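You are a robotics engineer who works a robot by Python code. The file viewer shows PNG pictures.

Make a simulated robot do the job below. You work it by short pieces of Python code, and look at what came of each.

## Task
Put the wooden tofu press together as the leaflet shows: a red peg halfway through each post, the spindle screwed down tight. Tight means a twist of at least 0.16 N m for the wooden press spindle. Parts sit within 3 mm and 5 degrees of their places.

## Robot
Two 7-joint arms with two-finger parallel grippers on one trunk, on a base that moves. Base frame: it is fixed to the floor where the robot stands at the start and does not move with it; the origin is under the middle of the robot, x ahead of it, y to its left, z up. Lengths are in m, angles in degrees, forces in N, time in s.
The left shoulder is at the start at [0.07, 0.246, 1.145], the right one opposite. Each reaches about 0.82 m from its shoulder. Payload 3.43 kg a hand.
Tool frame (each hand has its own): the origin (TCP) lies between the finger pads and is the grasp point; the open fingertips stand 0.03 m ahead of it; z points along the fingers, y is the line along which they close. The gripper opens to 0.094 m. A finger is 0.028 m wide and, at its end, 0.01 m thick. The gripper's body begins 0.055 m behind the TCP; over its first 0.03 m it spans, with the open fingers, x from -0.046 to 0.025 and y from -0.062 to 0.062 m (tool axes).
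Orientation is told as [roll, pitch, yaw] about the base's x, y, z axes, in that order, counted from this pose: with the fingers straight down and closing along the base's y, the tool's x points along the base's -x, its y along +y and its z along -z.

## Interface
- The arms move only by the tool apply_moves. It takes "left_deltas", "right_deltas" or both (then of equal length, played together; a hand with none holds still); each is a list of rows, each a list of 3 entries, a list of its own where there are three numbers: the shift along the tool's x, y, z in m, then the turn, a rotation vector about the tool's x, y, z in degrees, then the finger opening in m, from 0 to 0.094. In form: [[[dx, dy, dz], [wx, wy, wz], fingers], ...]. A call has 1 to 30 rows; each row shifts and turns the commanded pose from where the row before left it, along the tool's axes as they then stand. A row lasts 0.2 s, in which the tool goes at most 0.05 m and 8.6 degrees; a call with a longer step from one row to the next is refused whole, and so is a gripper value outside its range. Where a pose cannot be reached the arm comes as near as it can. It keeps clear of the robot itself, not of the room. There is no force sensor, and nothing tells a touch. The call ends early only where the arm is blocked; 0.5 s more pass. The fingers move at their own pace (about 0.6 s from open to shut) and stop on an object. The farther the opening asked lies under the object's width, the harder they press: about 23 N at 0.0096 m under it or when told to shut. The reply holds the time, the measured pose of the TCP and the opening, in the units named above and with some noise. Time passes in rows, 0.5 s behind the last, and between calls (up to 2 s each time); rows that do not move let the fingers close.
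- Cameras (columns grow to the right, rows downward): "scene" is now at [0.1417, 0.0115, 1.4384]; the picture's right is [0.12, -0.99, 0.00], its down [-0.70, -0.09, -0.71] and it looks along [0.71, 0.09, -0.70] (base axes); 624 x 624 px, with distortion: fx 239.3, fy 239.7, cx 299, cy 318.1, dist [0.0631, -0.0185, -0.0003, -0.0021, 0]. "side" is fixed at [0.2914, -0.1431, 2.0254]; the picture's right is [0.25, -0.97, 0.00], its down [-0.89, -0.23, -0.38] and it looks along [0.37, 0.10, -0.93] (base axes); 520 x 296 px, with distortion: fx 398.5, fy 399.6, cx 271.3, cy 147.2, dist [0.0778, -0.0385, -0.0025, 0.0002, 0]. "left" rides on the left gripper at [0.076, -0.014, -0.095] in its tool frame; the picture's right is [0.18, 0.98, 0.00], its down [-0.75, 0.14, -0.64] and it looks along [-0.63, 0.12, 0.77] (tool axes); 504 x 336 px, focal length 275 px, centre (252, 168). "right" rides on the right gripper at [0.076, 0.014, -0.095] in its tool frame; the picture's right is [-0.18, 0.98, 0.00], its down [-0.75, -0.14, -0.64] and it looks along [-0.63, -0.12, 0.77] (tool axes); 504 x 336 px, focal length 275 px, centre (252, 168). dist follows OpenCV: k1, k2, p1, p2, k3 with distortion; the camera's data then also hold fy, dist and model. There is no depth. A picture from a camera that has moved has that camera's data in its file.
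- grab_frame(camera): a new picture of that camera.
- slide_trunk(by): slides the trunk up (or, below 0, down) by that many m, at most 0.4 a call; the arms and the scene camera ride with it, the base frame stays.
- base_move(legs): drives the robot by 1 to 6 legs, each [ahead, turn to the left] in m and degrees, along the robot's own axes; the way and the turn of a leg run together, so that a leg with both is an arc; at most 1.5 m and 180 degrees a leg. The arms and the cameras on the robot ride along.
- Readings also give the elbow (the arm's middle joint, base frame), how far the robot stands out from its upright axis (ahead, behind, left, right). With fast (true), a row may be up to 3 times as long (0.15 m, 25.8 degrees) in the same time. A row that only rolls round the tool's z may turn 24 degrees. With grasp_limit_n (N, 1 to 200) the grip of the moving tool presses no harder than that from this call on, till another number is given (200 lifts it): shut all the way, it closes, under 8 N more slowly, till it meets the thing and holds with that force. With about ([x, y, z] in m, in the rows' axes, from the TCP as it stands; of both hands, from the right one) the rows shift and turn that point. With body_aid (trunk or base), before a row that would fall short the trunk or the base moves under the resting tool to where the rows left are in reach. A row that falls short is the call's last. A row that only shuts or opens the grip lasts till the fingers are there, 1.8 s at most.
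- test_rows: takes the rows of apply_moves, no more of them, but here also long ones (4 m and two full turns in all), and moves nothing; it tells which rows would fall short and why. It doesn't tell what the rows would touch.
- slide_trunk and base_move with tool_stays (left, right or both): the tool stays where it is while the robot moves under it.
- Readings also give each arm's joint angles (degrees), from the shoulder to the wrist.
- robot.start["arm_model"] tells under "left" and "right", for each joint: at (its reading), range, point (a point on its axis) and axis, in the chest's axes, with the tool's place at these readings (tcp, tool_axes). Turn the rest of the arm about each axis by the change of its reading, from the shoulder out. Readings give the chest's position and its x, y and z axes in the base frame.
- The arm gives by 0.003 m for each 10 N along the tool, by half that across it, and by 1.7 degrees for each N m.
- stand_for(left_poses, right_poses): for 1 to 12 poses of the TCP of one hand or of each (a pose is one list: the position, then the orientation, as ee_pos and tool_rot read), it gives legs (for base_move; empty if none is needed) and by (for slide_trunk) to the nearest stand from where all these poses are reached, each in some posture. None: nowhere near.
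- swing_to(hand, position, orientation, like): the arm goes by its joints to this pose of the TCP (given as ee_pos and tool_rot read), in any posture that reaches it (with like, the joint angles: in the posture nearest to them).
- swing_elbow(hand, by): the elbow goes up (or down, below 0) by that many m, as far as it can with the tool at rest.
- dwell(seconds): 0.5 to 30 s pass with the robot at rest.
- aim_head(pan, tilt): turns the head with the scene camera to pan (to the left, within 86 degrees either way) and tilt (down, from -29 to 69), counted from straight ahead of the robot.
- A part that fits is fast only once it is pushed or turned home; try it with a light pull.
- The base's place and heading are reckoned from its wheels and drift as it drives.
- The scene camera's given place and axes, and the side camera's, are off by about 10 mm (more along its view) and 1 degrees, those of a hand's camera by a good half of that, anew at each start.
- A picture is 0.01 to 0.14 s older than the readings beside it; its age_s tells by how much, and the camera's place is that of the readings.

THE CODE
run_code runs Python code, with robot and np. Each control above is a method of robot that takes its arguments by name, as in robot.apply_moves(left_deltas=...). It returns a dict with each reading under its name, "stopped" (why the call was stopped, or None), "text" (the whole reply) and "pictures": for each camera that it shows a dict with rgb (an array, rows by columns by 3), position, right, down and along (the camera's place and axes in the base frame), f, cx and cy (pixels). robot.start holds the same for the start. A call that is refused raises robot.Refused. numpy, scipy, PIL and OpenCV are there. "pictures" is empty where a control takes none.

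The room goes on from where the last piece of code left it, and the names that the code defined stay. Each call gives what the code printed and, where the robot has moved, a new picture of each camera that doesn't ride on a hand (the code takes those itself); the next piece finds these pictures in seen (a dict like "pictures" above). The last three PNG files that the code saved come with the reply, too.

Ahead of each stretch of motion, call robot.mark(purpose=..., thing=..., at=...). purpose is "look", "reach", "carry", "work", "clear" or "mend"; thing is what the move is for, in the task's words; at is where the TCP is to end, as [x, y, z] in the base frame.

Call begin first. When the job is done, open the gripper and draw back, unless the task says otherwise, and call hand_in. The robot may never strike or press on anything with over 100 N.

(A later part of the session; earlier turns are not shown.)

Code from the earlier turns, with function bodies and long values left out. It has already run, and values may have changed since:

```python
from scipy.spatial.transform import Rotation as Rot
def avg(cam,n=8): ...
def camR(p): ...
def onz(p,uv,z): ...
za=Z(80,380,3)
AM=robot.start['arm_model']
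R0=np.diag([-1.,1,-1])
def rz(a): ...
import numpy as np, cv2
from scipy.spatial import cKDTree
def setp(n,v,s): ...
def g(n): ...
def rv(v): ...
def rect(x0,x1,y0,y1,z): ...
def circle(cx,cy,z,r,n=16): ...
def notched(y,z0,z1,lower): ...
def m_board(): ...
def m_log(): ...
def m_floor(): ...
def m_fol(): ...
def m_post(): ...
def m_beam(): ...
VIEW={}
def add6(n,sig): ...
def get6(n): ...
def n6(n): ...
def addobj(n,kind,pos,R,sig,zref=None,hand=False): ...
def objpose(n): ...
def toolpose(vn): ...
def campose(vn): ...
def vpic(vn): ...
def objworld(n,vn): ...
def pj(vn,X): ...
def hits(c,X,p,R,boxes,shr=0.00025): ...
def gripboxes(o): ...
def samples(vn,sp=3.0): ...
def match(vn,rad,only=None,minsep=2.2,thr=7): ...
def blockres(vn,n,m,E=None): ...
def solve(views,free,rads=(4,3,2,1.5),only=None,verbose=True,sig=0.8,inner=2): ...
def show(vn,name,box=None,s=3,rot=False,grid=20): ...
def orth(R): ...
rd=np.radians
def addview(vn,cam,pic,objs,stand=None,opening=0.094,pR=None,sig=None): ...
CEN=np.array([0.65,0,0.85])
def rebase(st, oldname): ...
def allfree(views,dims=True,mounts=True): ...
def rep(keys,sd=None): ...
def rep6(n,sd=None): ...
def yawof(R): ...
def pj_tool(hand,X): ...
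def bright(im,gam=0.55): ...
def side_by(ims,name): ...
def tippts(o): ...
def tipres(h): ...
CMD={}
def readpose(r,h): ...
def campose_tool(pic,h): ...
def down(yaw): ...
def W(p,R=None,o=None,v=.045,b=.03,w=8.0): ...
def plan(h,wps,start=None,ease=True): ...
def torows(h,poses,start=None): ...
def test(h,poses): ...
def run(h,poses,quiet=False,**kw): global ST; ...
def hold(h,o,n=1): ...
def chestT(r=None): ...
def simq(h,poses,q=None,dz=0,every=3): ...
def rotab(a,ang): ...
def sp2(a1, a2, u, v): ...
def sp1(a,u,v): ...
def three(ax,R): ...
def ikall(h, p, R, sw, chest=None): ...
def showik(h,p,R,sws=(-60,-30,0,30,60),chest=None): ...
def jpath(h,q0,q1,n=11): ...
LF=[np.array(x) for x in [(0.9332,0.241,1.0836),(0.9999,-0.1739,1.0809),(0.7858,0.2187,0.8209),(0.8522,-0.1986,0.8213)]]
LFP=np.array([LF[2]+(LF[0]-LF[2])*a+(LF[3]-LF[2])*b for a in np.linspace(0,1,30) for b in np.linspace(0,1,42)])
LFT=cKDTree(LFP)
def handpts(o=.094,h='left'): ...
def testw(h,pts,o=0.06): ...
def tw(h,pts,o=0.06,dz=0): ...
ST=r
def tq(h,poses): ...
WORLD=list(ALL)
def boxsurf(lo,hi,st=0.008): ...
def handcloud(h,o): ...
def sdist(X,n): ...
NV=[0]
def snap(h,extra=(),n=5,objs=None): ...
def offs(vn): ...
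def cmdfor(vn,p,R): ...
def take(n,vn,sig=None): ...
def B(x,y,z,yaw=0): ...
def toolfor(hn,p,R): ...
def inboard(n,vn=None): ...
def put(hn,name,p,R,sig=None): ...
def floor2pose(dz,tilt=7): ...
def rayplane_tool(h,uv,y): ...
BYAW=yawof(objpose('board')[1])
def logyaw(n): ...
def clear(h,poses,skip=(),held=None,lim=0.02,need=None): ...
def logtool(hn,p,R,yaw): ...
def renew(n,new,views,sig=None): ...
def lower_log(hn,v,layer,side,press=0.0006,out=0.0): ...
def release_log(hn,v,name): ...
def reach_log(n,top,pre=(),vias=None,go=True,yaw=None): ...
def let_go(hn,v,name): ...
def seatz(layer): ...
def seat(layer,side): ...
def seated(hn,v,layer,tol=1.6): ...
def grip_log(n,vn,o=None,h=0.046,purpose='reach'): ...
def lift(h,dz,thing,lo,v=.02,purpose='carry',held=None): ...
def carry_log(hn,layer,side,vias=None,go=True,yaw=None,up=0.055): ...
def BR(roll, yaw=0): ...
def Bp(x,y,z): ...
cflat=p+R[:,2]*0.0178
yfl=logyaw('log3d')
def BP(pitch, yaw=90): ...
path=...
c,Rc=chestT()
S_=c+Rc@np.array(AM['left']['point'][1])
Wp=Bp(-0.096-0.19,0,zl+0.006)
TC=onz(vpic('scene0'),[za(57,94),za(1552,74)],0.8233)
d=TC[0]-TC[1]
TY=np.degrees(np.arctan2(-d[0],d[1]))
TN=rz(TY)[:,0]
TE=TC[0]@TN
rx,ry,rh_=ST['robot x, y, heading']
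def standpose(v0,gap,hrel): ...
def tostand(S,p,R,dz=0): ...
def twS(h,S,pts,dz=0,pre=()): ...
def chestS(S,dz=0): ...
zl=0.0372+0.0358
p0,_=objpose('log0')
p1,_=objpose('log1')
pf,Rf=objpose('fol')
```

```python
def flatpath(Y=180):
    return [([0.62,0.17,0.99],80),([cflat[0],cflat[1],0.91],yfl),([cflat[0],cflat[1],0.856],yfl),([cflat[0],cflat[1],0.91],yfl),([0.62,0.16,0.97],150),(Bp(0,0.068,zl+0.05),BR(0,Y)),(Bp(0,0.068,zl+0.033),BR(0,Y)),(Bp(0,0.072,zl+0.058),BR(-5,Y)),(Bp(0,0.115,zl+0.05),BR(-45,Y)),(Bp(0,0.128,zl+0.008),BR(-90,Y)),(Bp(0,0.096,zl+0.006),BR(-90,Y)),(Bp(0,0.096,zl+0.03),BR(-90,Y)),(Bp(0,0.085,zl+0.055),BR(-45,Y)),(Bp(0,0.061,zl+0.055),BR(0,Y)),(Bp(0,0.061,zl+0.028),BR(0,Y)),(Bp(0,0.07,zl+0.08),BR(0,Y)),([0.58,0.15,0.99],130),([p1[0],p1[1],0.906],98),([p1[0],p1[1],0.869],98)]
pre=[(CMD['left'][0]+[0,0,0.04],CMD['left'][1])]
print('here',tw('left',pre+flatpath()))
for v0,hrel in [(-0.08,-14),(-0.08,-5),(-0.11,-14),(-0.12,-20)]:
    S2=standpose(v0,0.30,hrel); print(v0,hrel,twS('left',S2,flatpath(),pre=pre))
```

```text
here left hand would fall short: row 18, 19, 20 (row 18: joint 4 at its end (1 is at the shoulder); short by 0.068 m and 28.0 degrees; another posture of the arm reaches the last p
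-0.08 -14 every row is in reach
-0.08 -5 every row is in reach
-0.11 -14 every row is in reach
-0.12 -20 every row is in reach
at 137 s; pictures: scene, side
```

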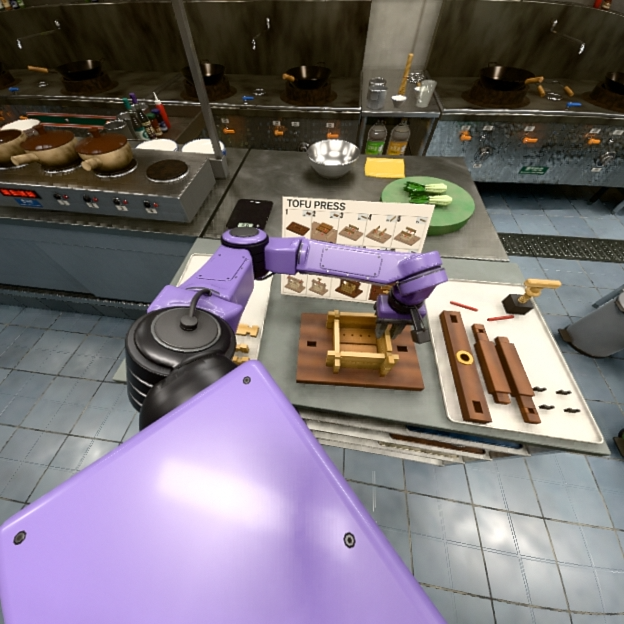

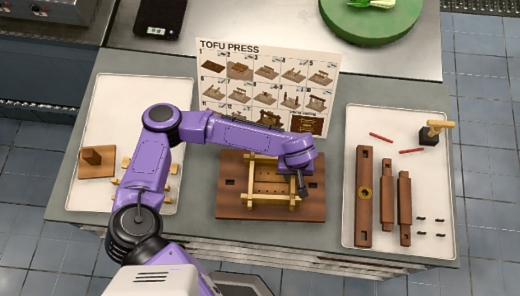

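```python
def postgrip(beta,x=0.118,camtop=True,depth=0.003):
    # tool pose in the post's frame; the fingertips' middle ends `depth` above the post's axis
    b=rd(beta); z=np.array([-np.sin(b),0,-np.cos(b)]); xt=np.array([np.cos(b),0,-np.sin(b)])*(1 if camtop else -1)
    R=np.c_[xt,np.cross(z,xt),z]; return np.array([x,0,depth])-0.03*z,R
def upright(side,face,dz=0):
    # post standing in a mortise; its z axis (the face that lay upward) points along face*u
    p,R=B(0,side*g('mv'),dz); x=np.array([0,0,1.]); z=R[:,0]*face; return p,np.c_[x,np.cross(z,x),z]
def comp(a,b): return a[0]+a[1]@b[0],a[1]@b[1]
def up(t,dz): return t[0]+[0,0,dz],t[1]
def mid(a,b,t=.5,dz=0): return a[0]*(1-t)+b[0]*t+[0,0,dz],a[1]@rv(Rot.from_matrix(a[1].T@b[1]).as_rotvec()*t)
G=postgrip(30)
pkA=comp(objpose('postA'),G); pkB=comp(objpose('postB'),G)
for nm,t in [('pkA',pkA),('pkB',pkB)]: print(nm,t[0],t[1][:,2].round(2),t[1][:,0].round(2))
pb,Rb=objpose('beam')
peg1=np.array([0.8977,-0.3735,0.856]); peg2=np.array([0.8785,-0.4765,0.856]); spn=np.array([0.934,-0.52,0.945])
def rightpaths():
    out={}
    for nm,pk,side,face in [('A->L',pkA,1,-1),('A->R',pkA,-1,-1),('A->R+',pkA,-1,1),('B->R',pkB,-1,1),('B->L',pkB,1,1),('B->L-',pkB,1,-1)]:
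        pl=comp(upright(side,face),G); out[nm]=[mid(R_start,up(pk,.1)),up(pk,.06),pk,up(pk,.07),mid(pk,pl,.5,.2),up(pl,.15 if side>0 else .05),up(pl,.03),pl]
    out['beam']=[(pb+[0,0,.1],9.4),(pb+[0,0,.04],9.4),(pb+[0,0,.25],30),(Bp(0,0,.27),103),(Bp(0,0,.18),103)]
    out['peg1']=[(peg1+[0,0,.1],81),(peg1,81),(peg1+[-.1,0,.2],50),(Bp(-.1,-.128,.22),13),(Bp(-.027,-.128,.203),13)]
    out['peg2']=[(peg2+[0,0,.1],80),(peg2,113),(peg2+[-.1,0,.2],60),(Bp(-.1,0,.24),13),(Bp(-.1,.128,.203),13),(Bp(-.027,.128,.203),13)]
    out['spn']=[(spn+[0,0,.06],70),(spn,96),(spn+[0,0,.1],96),(Bp(0,0,.34),96),(Bp(0,0,.22),96)]
    return out
for v0,hrel in [(-0.09,-10),(-0.09,0),(-0.09,15),(-0.09,28)]:
    S3=standpose(v0,0.30,hrel); rx,ry,rh=ST['robot x, y, heading']; Q=rz(S3[2]-rh); R_start=(Q@(CMD['right'][0]-[rx,ry,0])+[S3[0],S3[1],0],Q@CMD['right'][1])
    print(v0,hrel,R_start[0])
    for nm,pa in rightpaths().items(): print('   ',nm,twS('right',S3,pa)[:125].replace('right hand would fall short: ',''))
```

```text
pkA [ 0.753  -0.4082  0.8673] [-0.49 -0.08 -0.87] [ 0.85  0.14 -0.5 ]
pkB [ 0.641  -0.4797  0.8673] [ 0.49  0.08 -0.87] [-0.85 -0.14 -0.5 ]
-0.09 -10 [ 0.62   -0.7678  1.2267]
    A->L row 2, 3, 4, 5, 6, 7, 8 (row 2: the arm would meet the robot's body; short by 0.069 m and 23.0 d
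    A->R row 2, 3, 4, 5, 6, 7, 8 (row 2: the arm would meet the robot's body; short by 0.069 m and 23.0 d
    A->R+ row 2, 3, 4, 5, 6, 7, 8 (row 2: the arm would meet the robot's body; short by 0.069 m and 23.0 d
    B->R row 6, 7, 8 (row 6: joint 2, 6 at its end (1 is at the shoulder); short by 0.07 m and 18.0 degre
    B->L row 6, 7, 8 (row 6: joint 7 at its end (1 is at the shoulder); short by 0.236 m and 40.0 degrees
    B->L- row 6, 7, 8 (row 6: the arm would meet the other arm; short by 0.12 m and 39.0 degrees; no clear
    beam row 4, 5 (row 4: the arm would meet the robot's body; short by 0.059 m and 15.0 degrees; the las
    peg1 row 1, 2, 3 (row 1: the arm is stretched; short by 0.051 m and 8.0 degrees; another posture of t
    peg2 row 1, 2, 3, 5, 6 (row 1: the arm is stretched; short by 0.01 m and 2.0 degrees; no clear postur
    spn row 1, 2, 3, 4, 5 (row 1: the arm is stretched; short by 0.094 m and 14.0 degrees; the last pose
-0.09 0 [ 0.7072 -0.6838  1.2267]
    A->L row 2, 3, 4, 5, 6, 7, 8 (row 2: joint 2, 7 at its end (1 is at the shoulder); short by 0.037 m a
    A->R row 2, 3, 4, 5, 6, 7, 8 (row 2: joint 2, 7 at its end (1 is at the shoulder); short by 0.037 m a
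    A->R+ row 2, 3, 4, 5, 6, 7, 8 (row 2: joint 2, 7 at its end (1 is at the shoulder); short by 0.037 m a
    B->R row 6, 7, 8 (row 6: joint 6 at its end (1 is at the shoulder); short by 0.036 m and 10.0 degrees
    B->L row 6, 7, 8 (row 6: the arm would meet the robot's body; short by 0.148 m and 25.0 degrees; no c
    B->L- row 5, 6, 7, 8 (row 5: joint 4 at its end (1 is at the shoulder); short by 0.178 m and 48.0 degr
    beam every row is in reach
    peg1 row 2 (row 2: the arm is stretched; short by 0.038 m and 0.0 degrees; another posture of the arm
    peg2 row 5, 6 (row 5: the arm would meet the robot's body; short by 0.131 m and 0.0 degrees; no clear
    spn row 1, 2, 3 (row 1: the arm is stretched; short by 0.031 m and 5.0 degrees; another posture of t
-0.09 15 [ 0.8074 -0.5327  1.2267]
    A->L row 6 (row 6: the arm would meet the robot's body; short by 0.03 m and 6.0 degrees; another post
    A->R row 6, 7, 8 (row 6: joint 4 at its end (1 is at the shoulder); short by 0.067 m and 20.0 degrees
    A->R+ every row is in reach
    B->R row 2, 3, 4, 5 (row 2: joint 4 at its end (1 is at the shoulder); short by 0.012 m and 1.0 degre
    B->L row 2, 3, 4, 5, 6, 7, 8 (row 2: joint 4 at its end (1 is at the shoulder); short by 0.012 m and 
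    B->L- row 2, 3, 4, 5, 6, 7, 8 (row 2: joint 4 at its end (1 is at the shoulder); short by 0.012 m and 
    beam every row is in reach
    peg1 every row is in reach
    peg2 row 5 (row 5: the arm would meet the robot's body; short by 0.055 m and 0.0 degrees; another pos
    spn every row is in reach
-0.09 28 [ 0.8601 -0.3846  1.2267]
    A->L row 5, 6, 7, 8 (row 5: joint 1, 7 at its end (1 is at the shoulder); short by 0.051 m and 7.0 de
    A->R row 5, 6, 7, 8 (row 5: joint 1, 7 at its end (1 is at the shoulder); short by 0.062 m and 13.0 d
    A->R+ every row is in reach
    B->R row 2, 3, 4, 5, 6 (row 2: joint 4 at its end (1 is at the shoulder); short by 0.092 m and 9.0 de
    B->L row 2, 3, 4, 5, 6, 7, 8 (row 2: joint 4 at its end (1 is at the shoulder); short by 0.092 m and 
    B->L- row 2, 3, 4, 5, 6, 7, 8 (row 2: joint 4 at its end (1 is at the shoulder); short by 0.092 m and 
    beam every row is in reach
    peg1 row 4, 5 (row 4: the arm would meet the robot's body; short by 0.077 m and 10.0 degrees; another
    peg2 row 4, 5, 6 (row 4: the arm would meet the robot's body; short by 0.195 m and 20.0 degrees; anot
    spn every row is in reach
at 137 s; pictures: scene, side
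```

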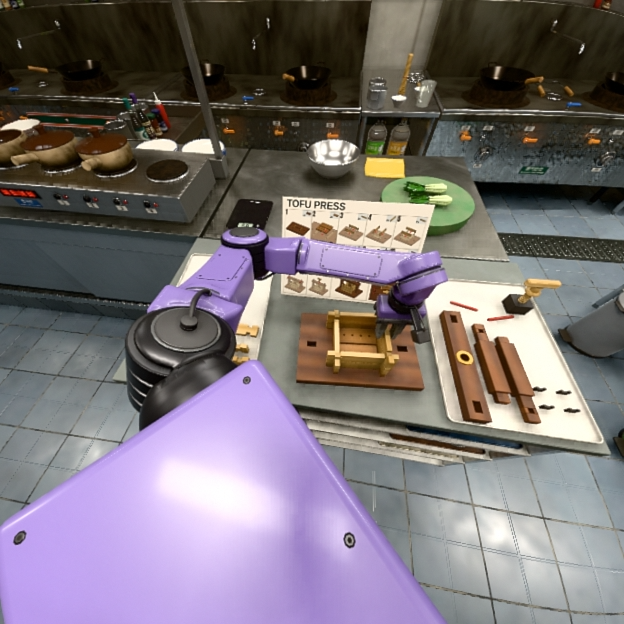

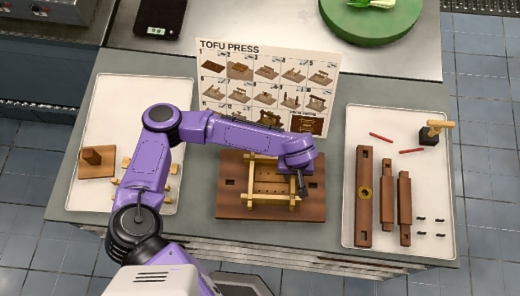

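```python
def simlegs(legs):
    x,y,h=ST['robot x, y, heading']; hull=np.array([[0.26,0.108],[0.26,-0.108],[0.112,0.258],[0.112,-0.258],[0.046,0.272],[0.046,-0.272],[-0.272,0.1],[-0.272,-0.1],[-0.1,.26],[-0.1,-.26]]); mn=9
    for d,a in legs:
        for i in range(40):
            h+=a/80; x+=d/40*np.cos(rd(h)); y+=d/40*np.sin(rd(h)); h+=a/80
            mn=min(mn,TE-((hull@rz(h)[:2,:2].T+[x,y])@TN[:2]).max())
    return np.array([x,y,h]),mn,TE-np.array([x,y])@TN[:2]
S2=standpose(-0.09,0.305,-8); legs=[[-0.06,-46],[0.252,0],[0.018,82]]; print(S2,simlegs(legs))
c0=CMD['left'][0]; robot.mark(purpose='clear',thing='log',at=[float(x) for x in c0+[0,0,0.065]])
run('left',plan('left',[W(c0+[0,0,0.065],v=.028)]))
def drive(legs,thing,at,h='left',purpose='reach'):
    global ST
    old={k:campose_tool(robot.grab_frame(camera=k)['pictures'][k],k) for k in ['left','right']}; sc0=robot.grab_frame(camera='scene')['pictures']['scene']
    robot.mark(purpose=purpose,thing=thing,at=[float(x) for x in at])
    r=robot.base_move(legs=legs); ST=r; print(r['text'])
    sc1=robot.grab_frame(camera='scene')['pictures']['scene']; a=Rot.from_matrix(camR(sc1).T@camR(sc0)).as_rotvec()[2]; Q=rz(np.degrees(a))
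    t=sc1['position']-Q@sc0['position']; t[2]=0
    for k in ['left','right']:
        CMD[k]=(Q@CMD[k][0]+t,Q@CMD[k][1]); print(k,'reading-cmd',((readpose(r,k)[0]-CMD[k][0])*1000).round(1))
    return r
drive(legs,'log',[0.65,-0.02,1.016])
r=robot.aim_head(pan=16,tilt=52); ST=r
```

```text
[ 0.1787 -0.2283  0.8372] (array([ 0.1804, -0.227 ,  0.8   ]), np.float64(0.02425414493842515), np.float64(0.3031069781764022))
t 138.0 left [ 0.6575 -0.123   1.0157] err mm [-0.5  2.3 -0.3] deg [ 0.11 -0.06 -0.22] open 0.0263 q [70.3, 52.4, 109.5, 111.3, 38.7, 121.1, -116.7] chest z 1.2225 
clock: 145.9
left_ee_pos: [0.6455, -0.0172, 1.0166]
left_tool_rot: [0.2, -0.2, 49.7]
left_opening: 0.0263
left_joint angles: [68.9, 52.1, 111.0, 111.2, 37.4, 122.1, -117.5]
left_elbow: [0.4318, 0.2373, 1.1613]
right_ee_pos: [0.6355, -0.7481, 1.2263]
right_tool_rot: [0.0, -0.1, 1.1]
right_opening: 0.0941
right_joint angles: [159.4, 11.9, -37.2, 82.3, 29.5, -88.4, -13.7]
right_elbow: [0.3749, -0.5461, 1.4778]
trunk travel left (down, up): [-0.805, 0.035]
robot x, y, heading: [0.18, -0.2231, 1.3]
stands out: [0.526, 0.272, 0.532, 0.594]
chest position: [0.1808, -0.2263, 1.224]
chest axes: [[0.9998, 0.0187, 0.0], [-0.0187, 0.9998, -0.0002], [0.0, 0.0002, 1.0]]
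head pan, tilt: [51.9, 56.1]
left reading-cmd [-0.4  1.   0.6]
right reading-cmd [-2.4  0.2 -0.4]
at 147 s; pictures: scene, side
```

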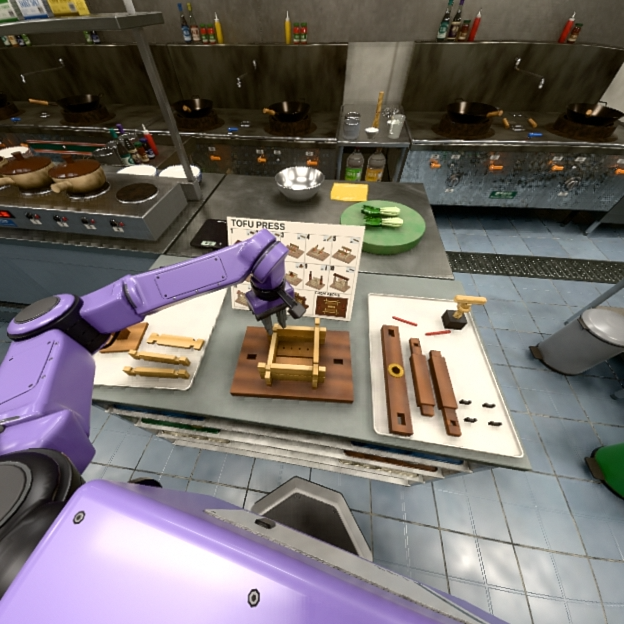

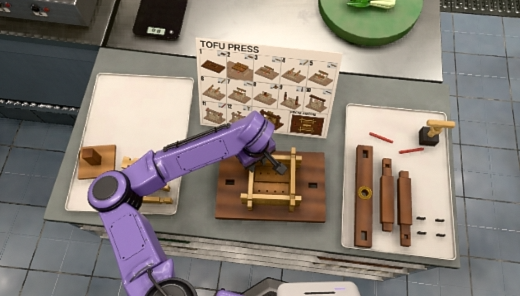

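```python
def relocate(st,old,hands=('left','right')):
    global LF,LFP,LFT,BYAW,TE,TN,TY,TC,peg1,peg2,spn
    add6(st,[.01,.01,0,0,0,rd(1)]); NV[0]+=1
    pic,_=avg('scene',6); sn='scene_%d'%NV[0]; addview(sn,'scene',pic,WORLD,st,sig=[.001]*3+[rd(.1)]*3); vs=[sn]
    solve(vs,n6(st),rads=(9,7,5,3),only=['board','beam','postA','postB','fol'])
    for h in hands:
        v=snap(h); VIEW[v]['stand']=st; vs.append(v)
    solve(vs,n6(st),rads=(5,3)); solve(vs,n6(st)+sum([n6(x) for x in vs],[]),rads=(3,2,1.5))
    e=get6(st); rep6(st); Qi=rv(e[3:]).T; f=lambda p:(np.asarray(p)-CEN-e[:3])@Qi.T+CEN
    rebase(st,old)
    LF=[f(x) for x in LF]; LFP=f(LFP); LFT=cKDTree(LFP); TC=f(TC); peg1,peg2,spn=f(peg1),f(peg2),f(spn)
    d=TC[0]-TC[1]; TY=np.degrees(np.arctan2(-d[0],d[1])); TN=rz(TY)[:,0]; TE=TC[0]@TN; BYAW=yawof(objpose('board')[1])
    print('board',objpose('board')[0],BYAW,'gap',TE-np.array(ST['robot x, y, heading'][:2])@TN[:2])
    for x in vs[1:]: print(x,offs(x)[0]*1000)
    return vs
vs2=relocate('st2','st1b')
show(vs2[0],'a.png',box=(90,280,530,470),s=3); show(vs2[1],'b.png',s=2); show(vs2[2],'c.png',s=2)
```

```text
{'scene_42': (514, 0.11)}
l_43 reading-cmd [-0.3  0.8  0.6] cam-cmd [-1.3  0.3  1.7] [ 0.14  0.07 -0.12]
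r_44 reading-cmd [-2.2 -0.1 -0.5] cam-cmd [-0.6 -1.9  0.6] [-0.04  0.07  0.01]
{'scene_42': (835, 0.17), 'l_43': (877, 0.32), 'r_44': (231, 0.12)}
{'scene_42': (818, 0.13), 'l_43': (933, 0.18), 'r_44': (232, 0.09)}
st2 [-1.06 -1.6   0.  ] [ 0.    0.   -0.28] 
board [ 0.6444 -0.0637  0.8488] 13.64225180592754 gap 0.30489324673210005
l_43 [-0.6622  0.6637  1.5911]
r_44 [-1.6713 -1.3003  0.0385]
at 147 s; pictures: a.png, b.png, c.png
```

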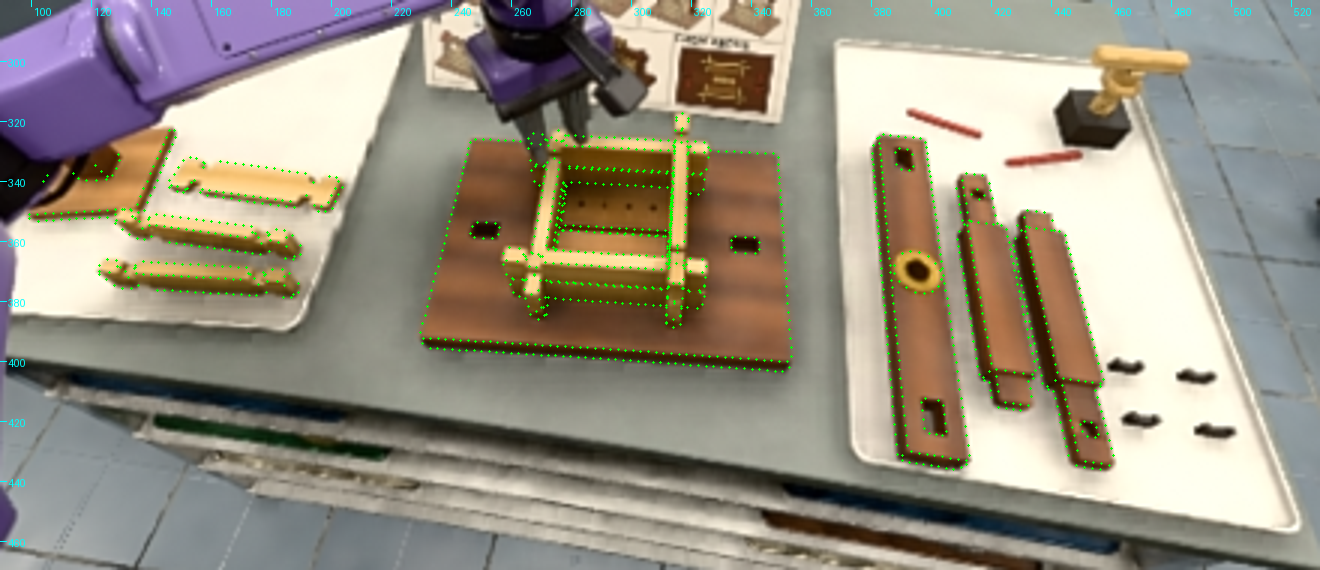

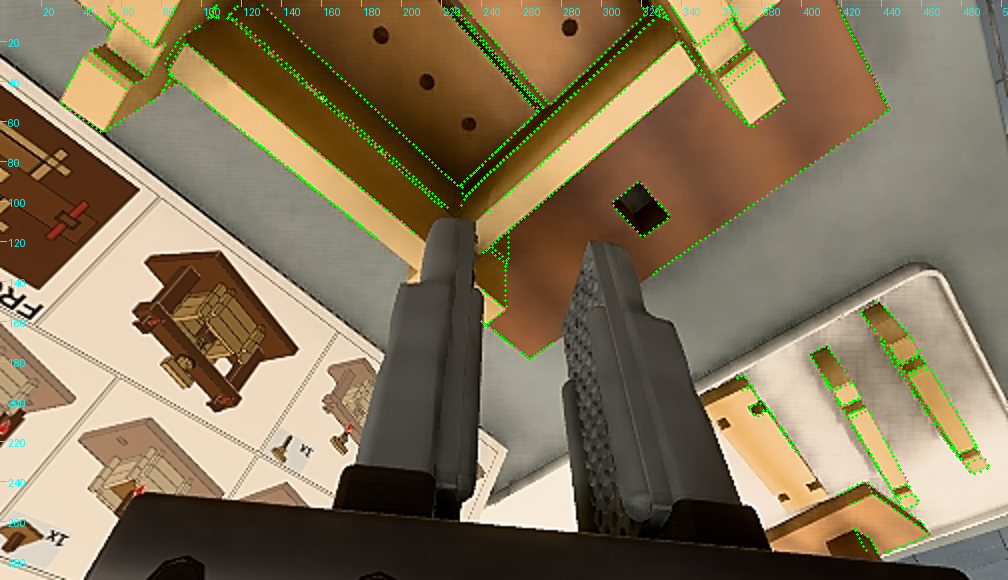

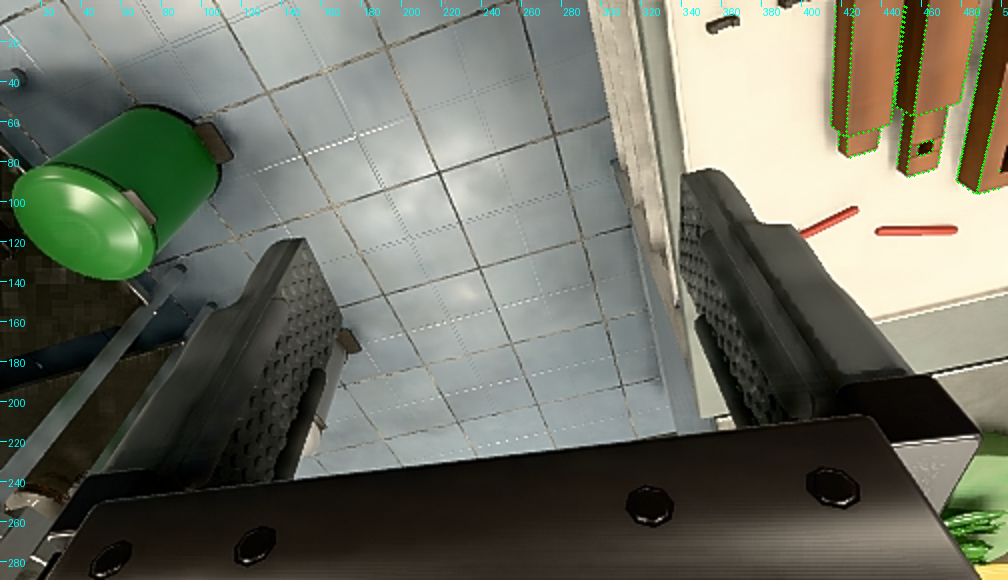

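```python
OFF=np.array([-0.0003,0.0007,0.0003])
def flatc(n): p,R=objpose(n); return p+R[:,2]*g('logH')/2
cflat=flatc('log3d'); yfl=logyaw('log3d'); hov=np.array([cflat[0],cflat[1],0.90])-OFF
ps=plan('left',[W([0.625,0.16,0.99],down(80),.048,b=.1),W([hov[0],hov[1],0.92],down(yfl),b=.04),W(hov,v=.025)])
clear('left',ps,lim=.02,need=8); t_=tq('left',ps); print(t_); assert t_.startswith('every')
robot.mark(purpose='mend',thing='log',at=[float(x) for x in hov])
run('left',ps); print(ST['left_elbow']); va=snap('left'); solve([va],n6(va),rads=(4,3,2)); print(offs(va)[0]*1000)
solve([x for x in VIEW if 'log3d' in VIEW[x]['objs']],n6(va)+n6('log3d'),rads=(2,1.5),verbose=False); print(cflat,flatc('log3d'),yfl,logyaw('log3d'))
cflat=flatc('log3d'); yfl=logyaw('log3d')
gp=np.array([cflat[0],cflat[1],g('ztray')+0.033])-(offs(va)[0]+OFF)/2; gR=down(yfl)
ps=plan('left',[W(gp+[0,0,0.018],gR,v=.02,b=0),W(gp,v=.01)]); clear('left',ps,lim=.01,need=2)
robot.mark(purpose='mend',thing='log',at=[float(x) for x in gp])
run('left',ps+[(gp,gR,.048),(gp,gR,.02)])
vb=snap('left'); VIEW[vb]['skip']=['log3d']; solve([vb],n6(vb),rads=(3,2,1.5))
hn=take('log3d',vb); VIEW[vb]['objs']=WORLD+[hn]; solve([vb],n6(hn),rads=(3,2,1.5)); rep6(hn); print(offs(vb)[0]*1000); show(vb,'a.png')
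```

```text
clearance {}
every row is in reach
t 149.9 left [0.604  0.3223 0.9001] err mm [0.9 0.9 0.4] deg [ 0.18  0.13 -0.36] open 0.0484 q [49.8, 85.2, 111.1, 89.4, 62.4, 84.3, -103.4] chest z 1.2242 
[0.288, 0.3091, 1.2001]
l_45 reading-cmd [0.9 0.9 0.4] cam-cmd [-0.3  2.1  2.4] [ 0.23  0.06 -0.3 ]
{'l_45': (693, 0.22)}
[-0.8885  0.7145  0.4892]
[0.6028 0.3221 0.8306] [0.6029 0.3218 0.8297] 98.16337326751898 98.11681461912701
clearance {'hand/log3d': (5.8, 4), 'hand/tray': (2.6, 4)}
t 151.9 left [0.6051 0.3212 0.8567] err mm [1.7 0.  0.3] deg [ 0.18  0.13 -0.32] open 0.0348 q [45.3, 81.6, 111.4, 85.6, 62.9, 78.8, -101.8] chest z 1.2221 
l_46 reading-cmd [1.7 0.  0.3] cam-cmd [-0.1  1.   0.5] [ 0.16  0.03 -0.19]
{'l_46': (305, 0.24)}
log3d_h [ -0.1 -17.5  26.9]
{'l_46': (471, 0.22)}
log3d_h [-0.43 -0.3   0.05] [-0.17  0.16 -0.13] 
[-0.2494  0.5675  0.2726]
at 152 s; pictures: scene, side, a.png
```

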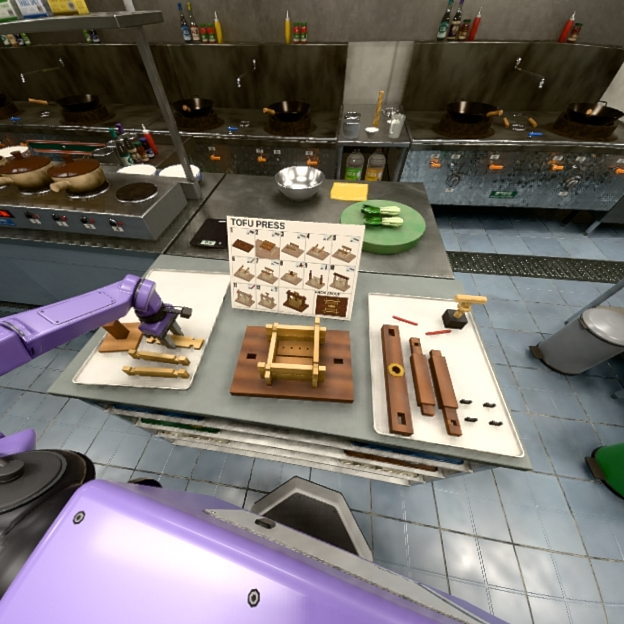

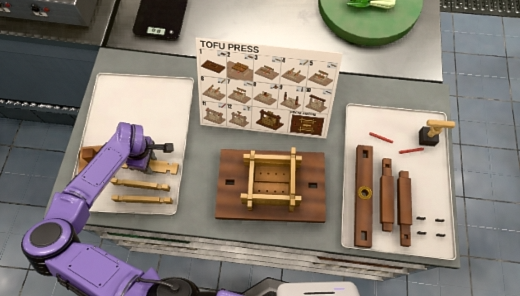

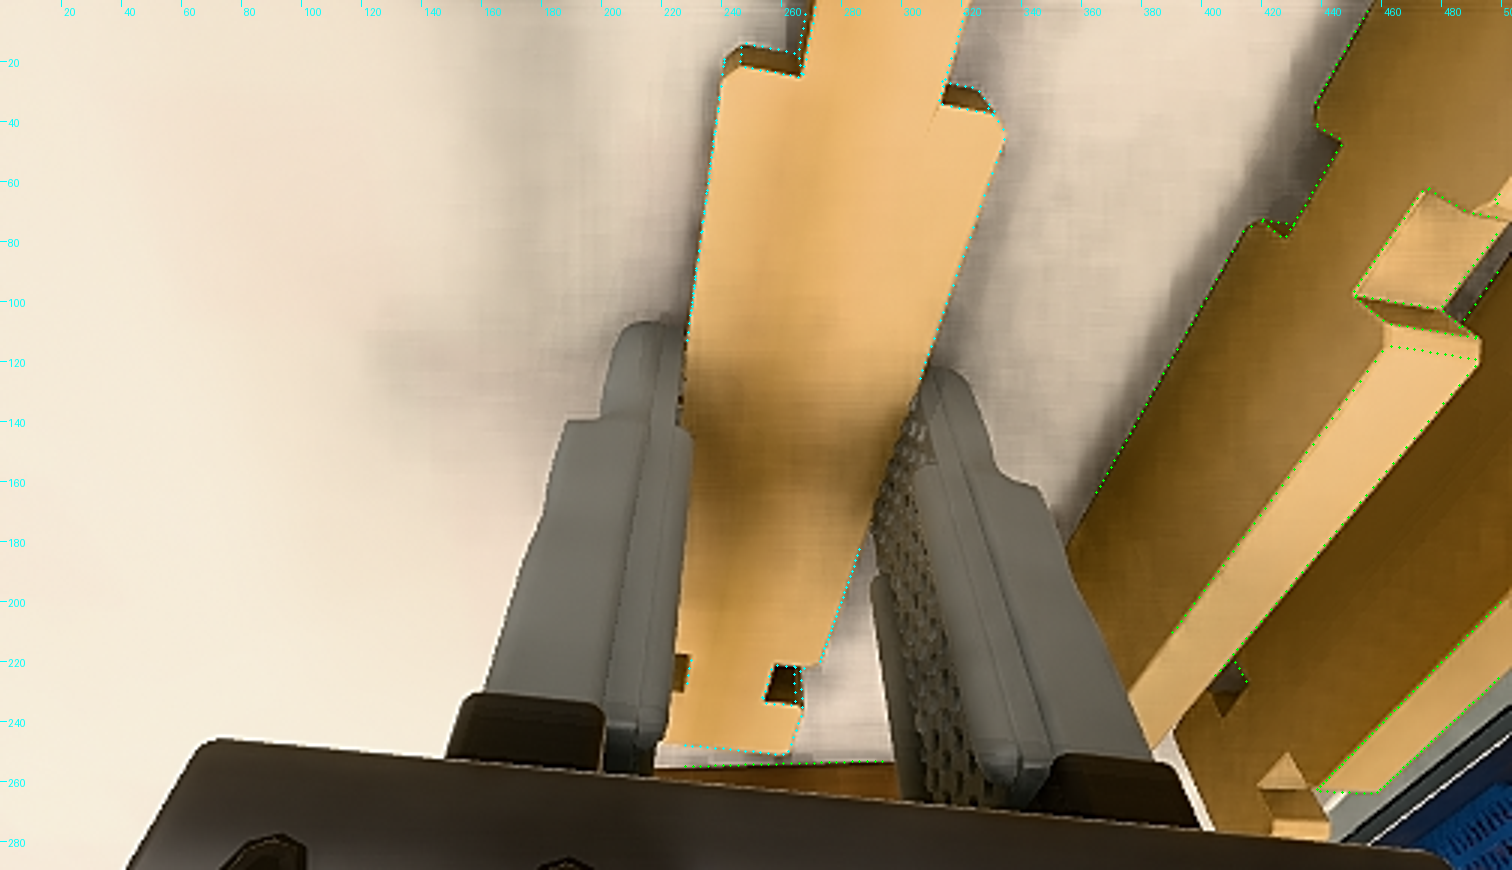

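```python
zl=np.mean([inboard(n)[0][2] for n in ('L3f','L3n')])/1000+0.0358; print(zl)
lift('left',0.05,'log',0.03,purpose='mend')
hp,hR=objpose(hn); cin=hp+hR[:,2]*g('logH')/2; print(cin)
tR=BR(0,180); tp=Bp(-0.0135,0.068,zl+0.006)-tR@cin-OFF
ps=plan('left',[W([0.60,0.19,0.975],down(140),v=.036,b=.1),W(tp+[0,0,0.032],tR,b=.02),W(tp+[0,0,0.01],v=.018)])
clear('left',ps,held=hn,lim=.02,need=5); t_=tq('left',ps); print(t_); assert t_.startswith('every')
robot.mark(purpose='mend',thing='log',at=[float(x) for x in tp])
run('left',ps); assert ST['left_opening']>0.03
vc=snap('left',[hn]); solve([vc],n6(vc),rads=(4,3),verbose=False); solve([vc],n6(vc)+n6(hn),rads=(2,1.5)); print(offs(vc)[0]*1000,inboard(hn,vc)); show(vc,'a.png')
```

```text
0.0736
t 153.4 left [0.6046 0.3218 0.9061] err mm [ 1.2  0.6 -0.3] deg [ 0.28  0.14 -0.32] open 0.0348 q [50.1, 85.7, 112.2, 90.1, 61.8, 86.0, -103.9] chest z 1.2221 
[-0.0004 -0.0001  0.027 ]
clearance {'load/L3n': (9.0, 14), 'load/L3f': (11.2, 14)}
every row is in reach
t 156.9 left [ 0.6157 -0.0015  0.9647] err mm [-0.2 -0.  -0.4] deg [-0.32  0.03 -0.34] open 0.0348 q [51.6, 55.9, 120.7, 117.1, 30.3, 119.4, 26.0] chest z 1.226 
l_47 reading-cmd [-0.2 -0.  -0.4] cam-cmd [-0.3  1.1  0.8] [-0.34  0.08 -0.29]
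{'l_47': (697, 0.21)}
[0.2319 0.8036 0.4067] (array([-13. ,  85.5,  89.8]), array([ -89.75,    0.35, -179.84]))
at 157 s; pictures: scene, side, a.png
```

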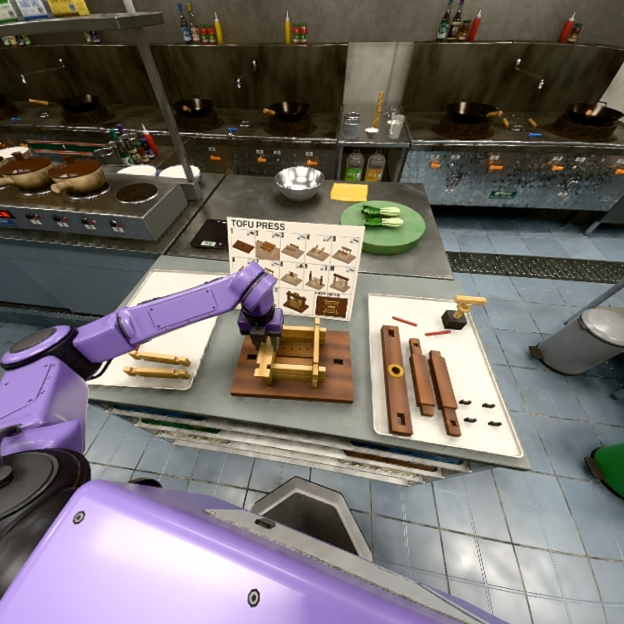

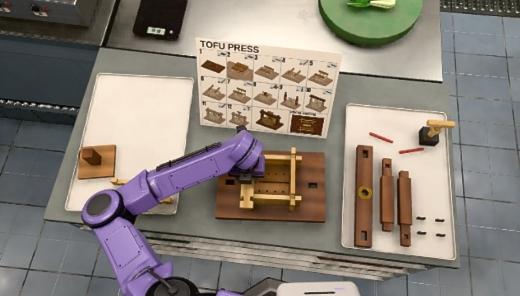

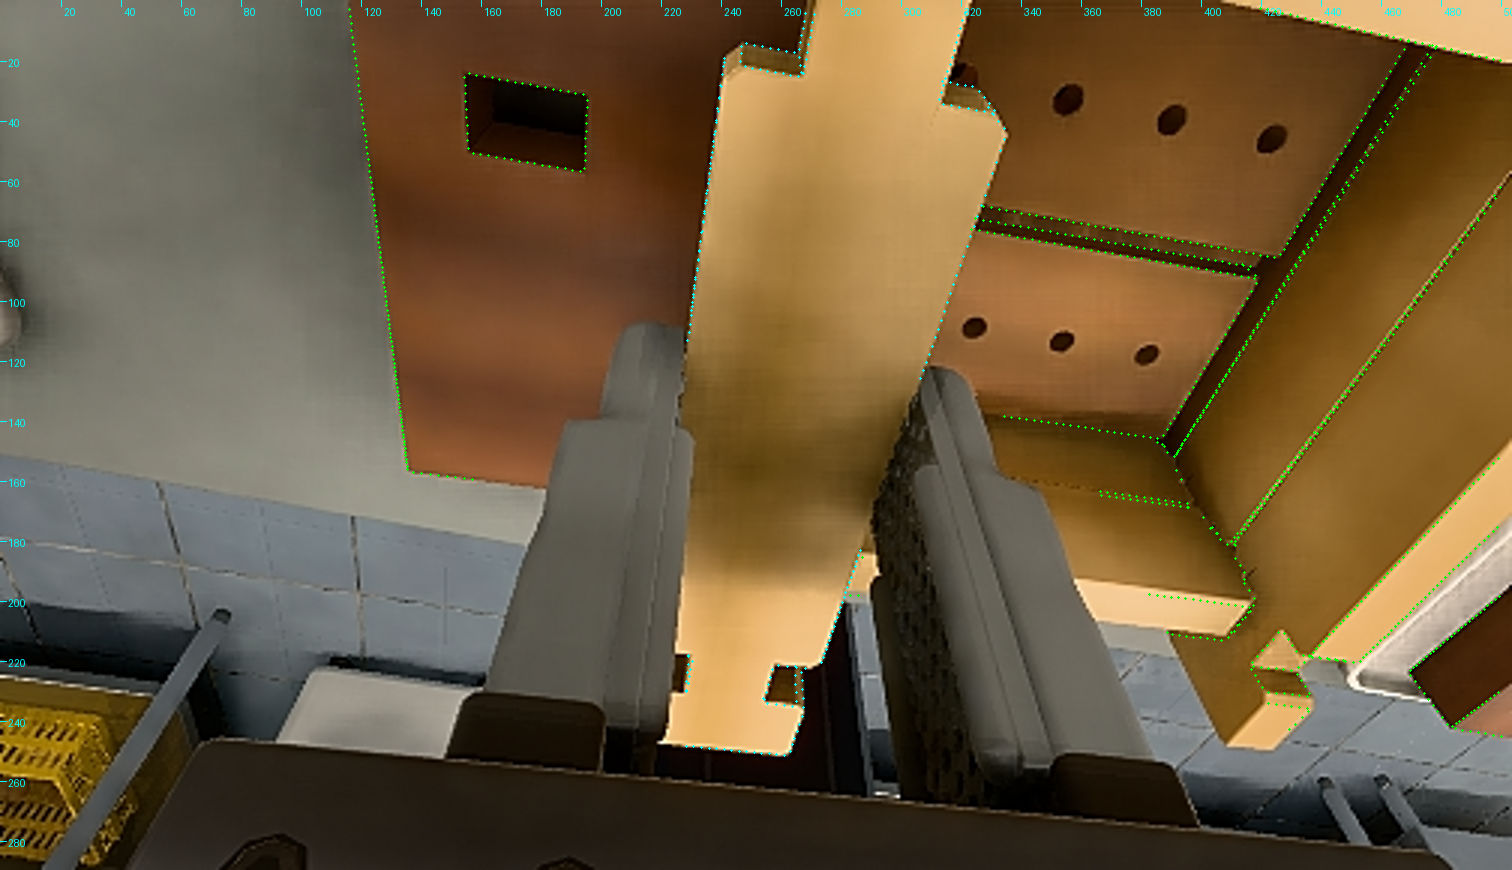

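```python
c0=CMD['left'][0]; tp=c0-[0,0,0.0105]
robot.mark(purpose='mend',thing='log',at=[float(x) for x in tp])
run('left',plan('left',[W(tp,v=.005)])+[(tp,tR,0.02),(tp,tR,0.048)])
p,R=objworld(hn,vc); bp,bR=objpose('board'); p=p-[0,0,0.0103]
put(hn,'log3e',p,R,[.002,.002,.001,rd(1),rd(1),rd(1.5)])
vd=snap('left'); solve([vd],n6(vd)+n6('log3e'),rads=(3,2,1.5)); print(inboard('log3e'),offs(vd)[0]*1000); show(vd,'a.png',s=2)
cf=flatc('log3e'); print(bR.T@(cf-bp))
def arc(roll,r): 
    Rr=BR(roll,180); return cf-Rr[:,2]*r-OFF,Rr
wp=[W(arc(0,0.052)[0],arc(0,0)[1],v=.018,b=.01),W(*arc(-30,0.066),b=.02),W(*arc(-60,0.068),o=0.022,b=.02),W(*arc(-90,0.06))]
ps=plan('left',wp); clear('left',ps,lim=.025,need=4); print(len(ps),tq('left',ps))
```

```text
t 158.4 left [ 0.6174 -0.0022  0.9546] err mm [ 1.5 -0.7  0. ] deg [ 0.05  0.22 -0.24] open 0.0477 q [50.9, 55.5, 120.0, 116.4, 29.7, 118.3, 26.7] chest z 1.226 
l_48 reading-cmd [ 1.5 -0.7  0. ] cam-cmd [-0.9  1.   1.8] [ 0.    0.16 -0.05]
{'l_48': (733, 0.22)}
(array([-12.5,  86.1,  79.6]), array([-89.9 ,   0.4 , 179.85])) [0.7807 0.8431 0.6787]
[-0.0126  0.0684  0.0796]
clearance {'hand/log3e': (5.1, 0), 'hand/board': (24.5, 13), 'hand/log0': (18.8, 13), 'hand/log1': (18.8, 13)}
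14 every row is in reach
at 158 s; pictures: scene, side, a.png
```

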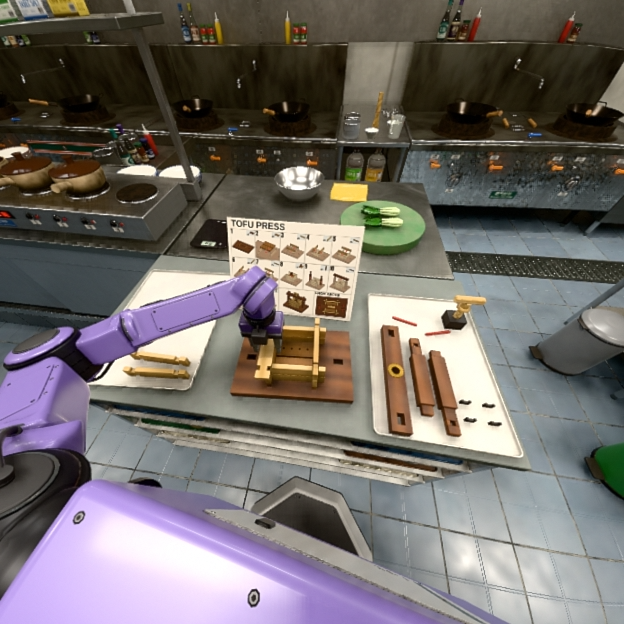

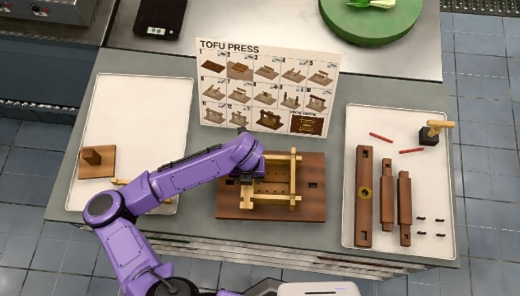

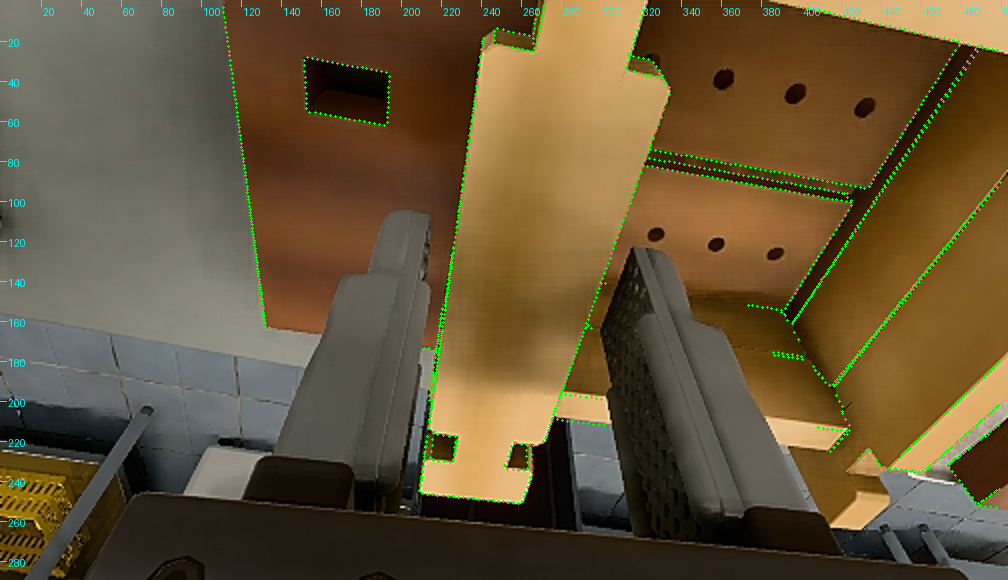

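```python
bp,bR=objpose('board'); pv=cf-bR[:,1]*0.0179; OFF=np.array([0.0003,0.0008,0.0004])
def side(r,roll=-78): Rr=BR(roll,180); return pv-Rr[:,2]*r-OFF,Rr
wp=[W(arc(0,0.052)[0],arc(0,0)[1],v=.018,b=.01),W(*arc(-28,0.066),b=.02),W(*arc(-55,0.068),o=0.03,b=.02),W(*side(0.077))]
ps=plan('left',wp); clear('left',ps,lim=.04,need=4); t_=tq('left',ps); print(len(ps),t_); assert t_.startswith('every')
robot.mark(purpose='mend',thing='log',at=[float(x) for x in ps[-1][0]])
run('left',ps); print(ST['left_elbow']); va=snap('left'); VIEW[va]['skip']=['log3e']; solve([va],n6(va),rads=(4,3,2)); print(offs(va)[0]*1000); show(va,'a.png')
ps=plan('left',[W(*side(0.046),v=.012)]); clear('left',ps,lim=.01)
```

```text
clearance {'hand/L2l': (27.9, 0), 'hand/L3n': (28.4, 0), 'hand/log3e': (5.1, 0)}
13 every row is in reach
t 161.7 left [0.6016 0.0566 0.9449] err mm [-0.6  1.9  0.9] deg [-0.    0.   -0.24] open 0.0301 q [23.2, 79.9, 122.4, 99.0, 152.5, 65.4, -48.0] chest z 1.2279 
[0.2856, 0.3022, 1.1636]
l_49 reading-cmd [-0.6  1.9  0.9] cam-cmd [-0.   2.   1.6] [-0.08  0.   -0.25]
{'l_49': (324, 0.45)}
[-0.1909  2.93   -0.0612]
clearance {'hand/log3e': (1.8, 2), 'hand/L2l': (4.8, 3)}
at 162 s; pictures: scene, side, a.png
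```

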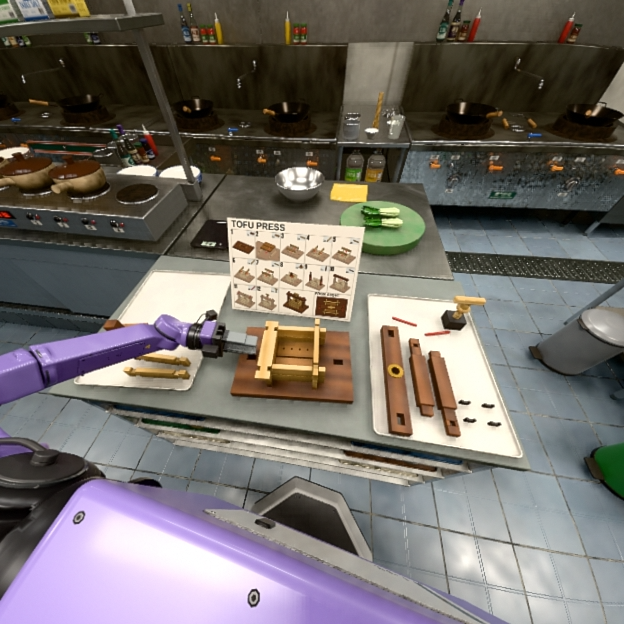

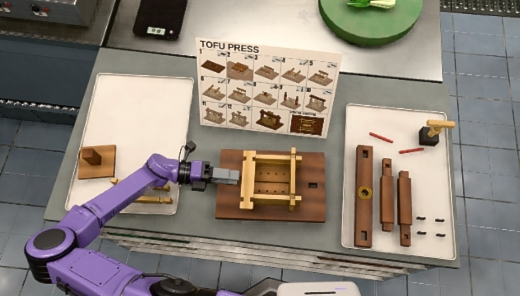

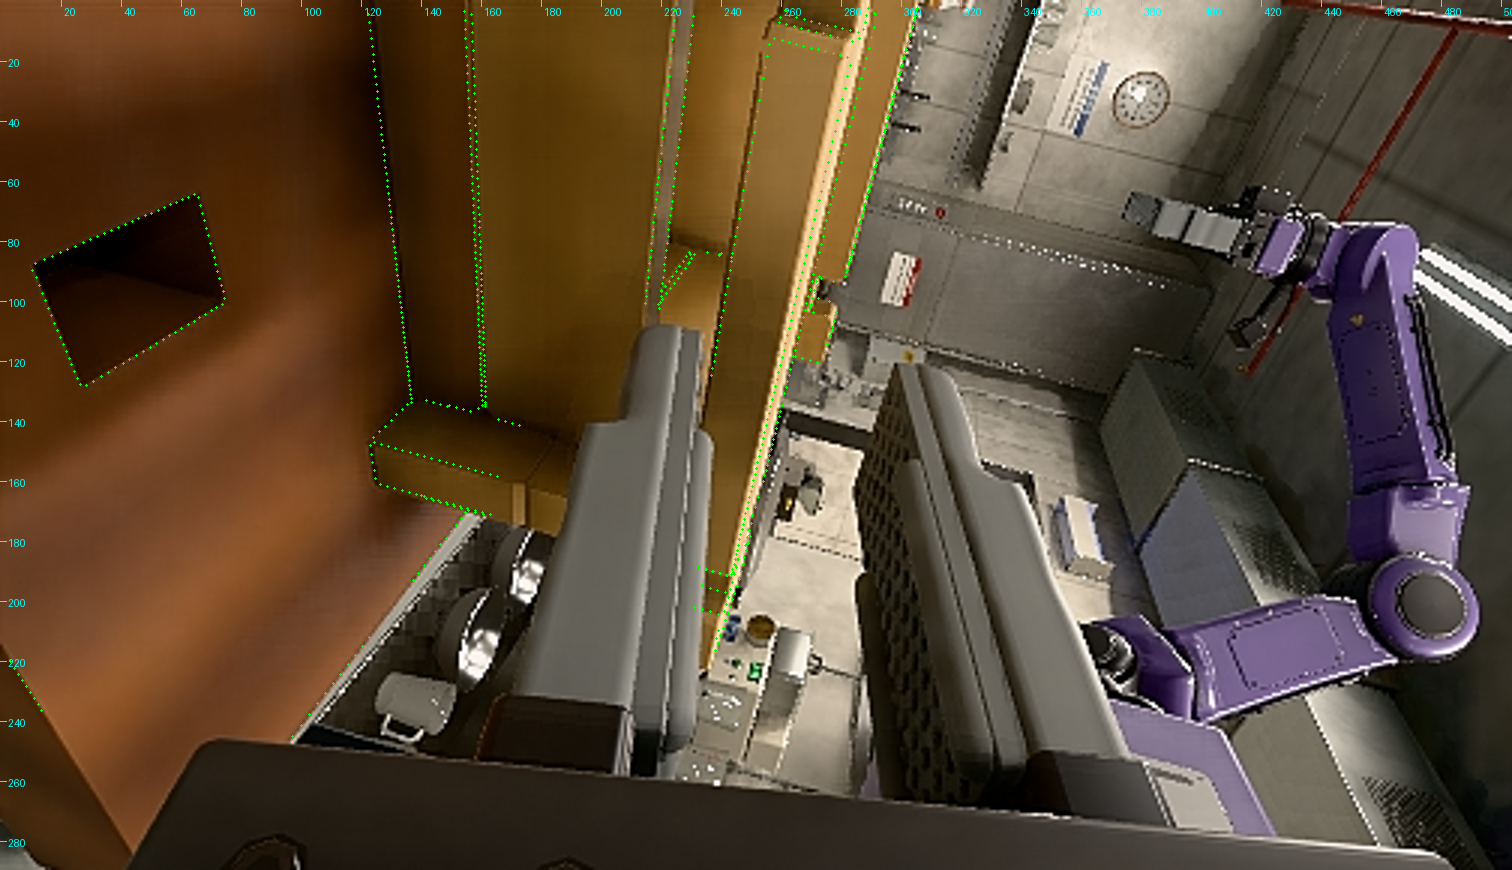

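```python
VIEW[va]['skip']=[]; solve([va,vd],n6('log3e'),rads=(2.5,2,1.5),only=['log3e']); print(inboard('log3e'))
cf=flatc('log3e'); pv=cf-bR[:,1]*0.0179
gp,gR=side(0.0448); gp=gp-[0,0,0.0008]
ps=plan('left',[W(gp,gR,v=.012)]); clear('left',ps,lim=.01,need=1.5)
robot.mark(purpose='mend',thing='log',at=[float(x) for x in gp])
run('left',ps+[(gp,gR,0.03),(gp,gR,0.0)]); assert 0.008<ST['left_opening']<0.0135
vb=snap('left',objs=[n for n in WORLD if n!='log3e']); solve([vb],n6(vb),rads=(3,2,1.5)); print(offs(vb)[0]*1000)
WORLD.remove('log3e'); hn='log3e_h'
tp_,tR_=toolpose(vb); addobj(hn,'log',[ (tR_.T@(cf-tp_))[0],0,0.046],np.diag([1.,-1,-1]),[.002,.0003,.002,rd(.5),rd(1.5),rd(.3)],hand=True)
VIEW[vb]['objs'].append(hn); solve([vb],n6(hn),rads=(4,3,2,1.5)); print(objpose(hn)[0]*1000); rep6(hn); show(vb,'a.png')
```

```text
{'l_49': (165, 0.23), 'l_48': (232, 0.3)}
(array([-12.7,  86.1,  78.8]), array([-89.77,   0.04, 179.83]))
clearance {'hand/log3e': (2.1, 1), 'hand/L2l': (2.7, 3)}
t 163.4 left [0.6095 0.0255 0.9377] err mm [0.1 1.5 1.9] deg [-0.19 -0.05 -0.34] open 0.0113 q [24.8, 76.0, 121.2, 100.0, 151.4, 60.5, -44.5] chest z 1.2279 
l_50 reading-cmd [0.1 1.5 1.9] cam-cmd [-0.2  1.9  3.2] [-0.38 -0.08 -0.22]
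{'l_50': (229, 0.5)}
[0.1281 1.2978 0.9773]
{'l_50': (344, 0.36)}
[-0.6097  0.6546 51.0175]
log3e_h [-0.76  0.65  5.02] [0.4  0.19 0.1 ]
at 163 s; pictures: scene, side, a.png
```

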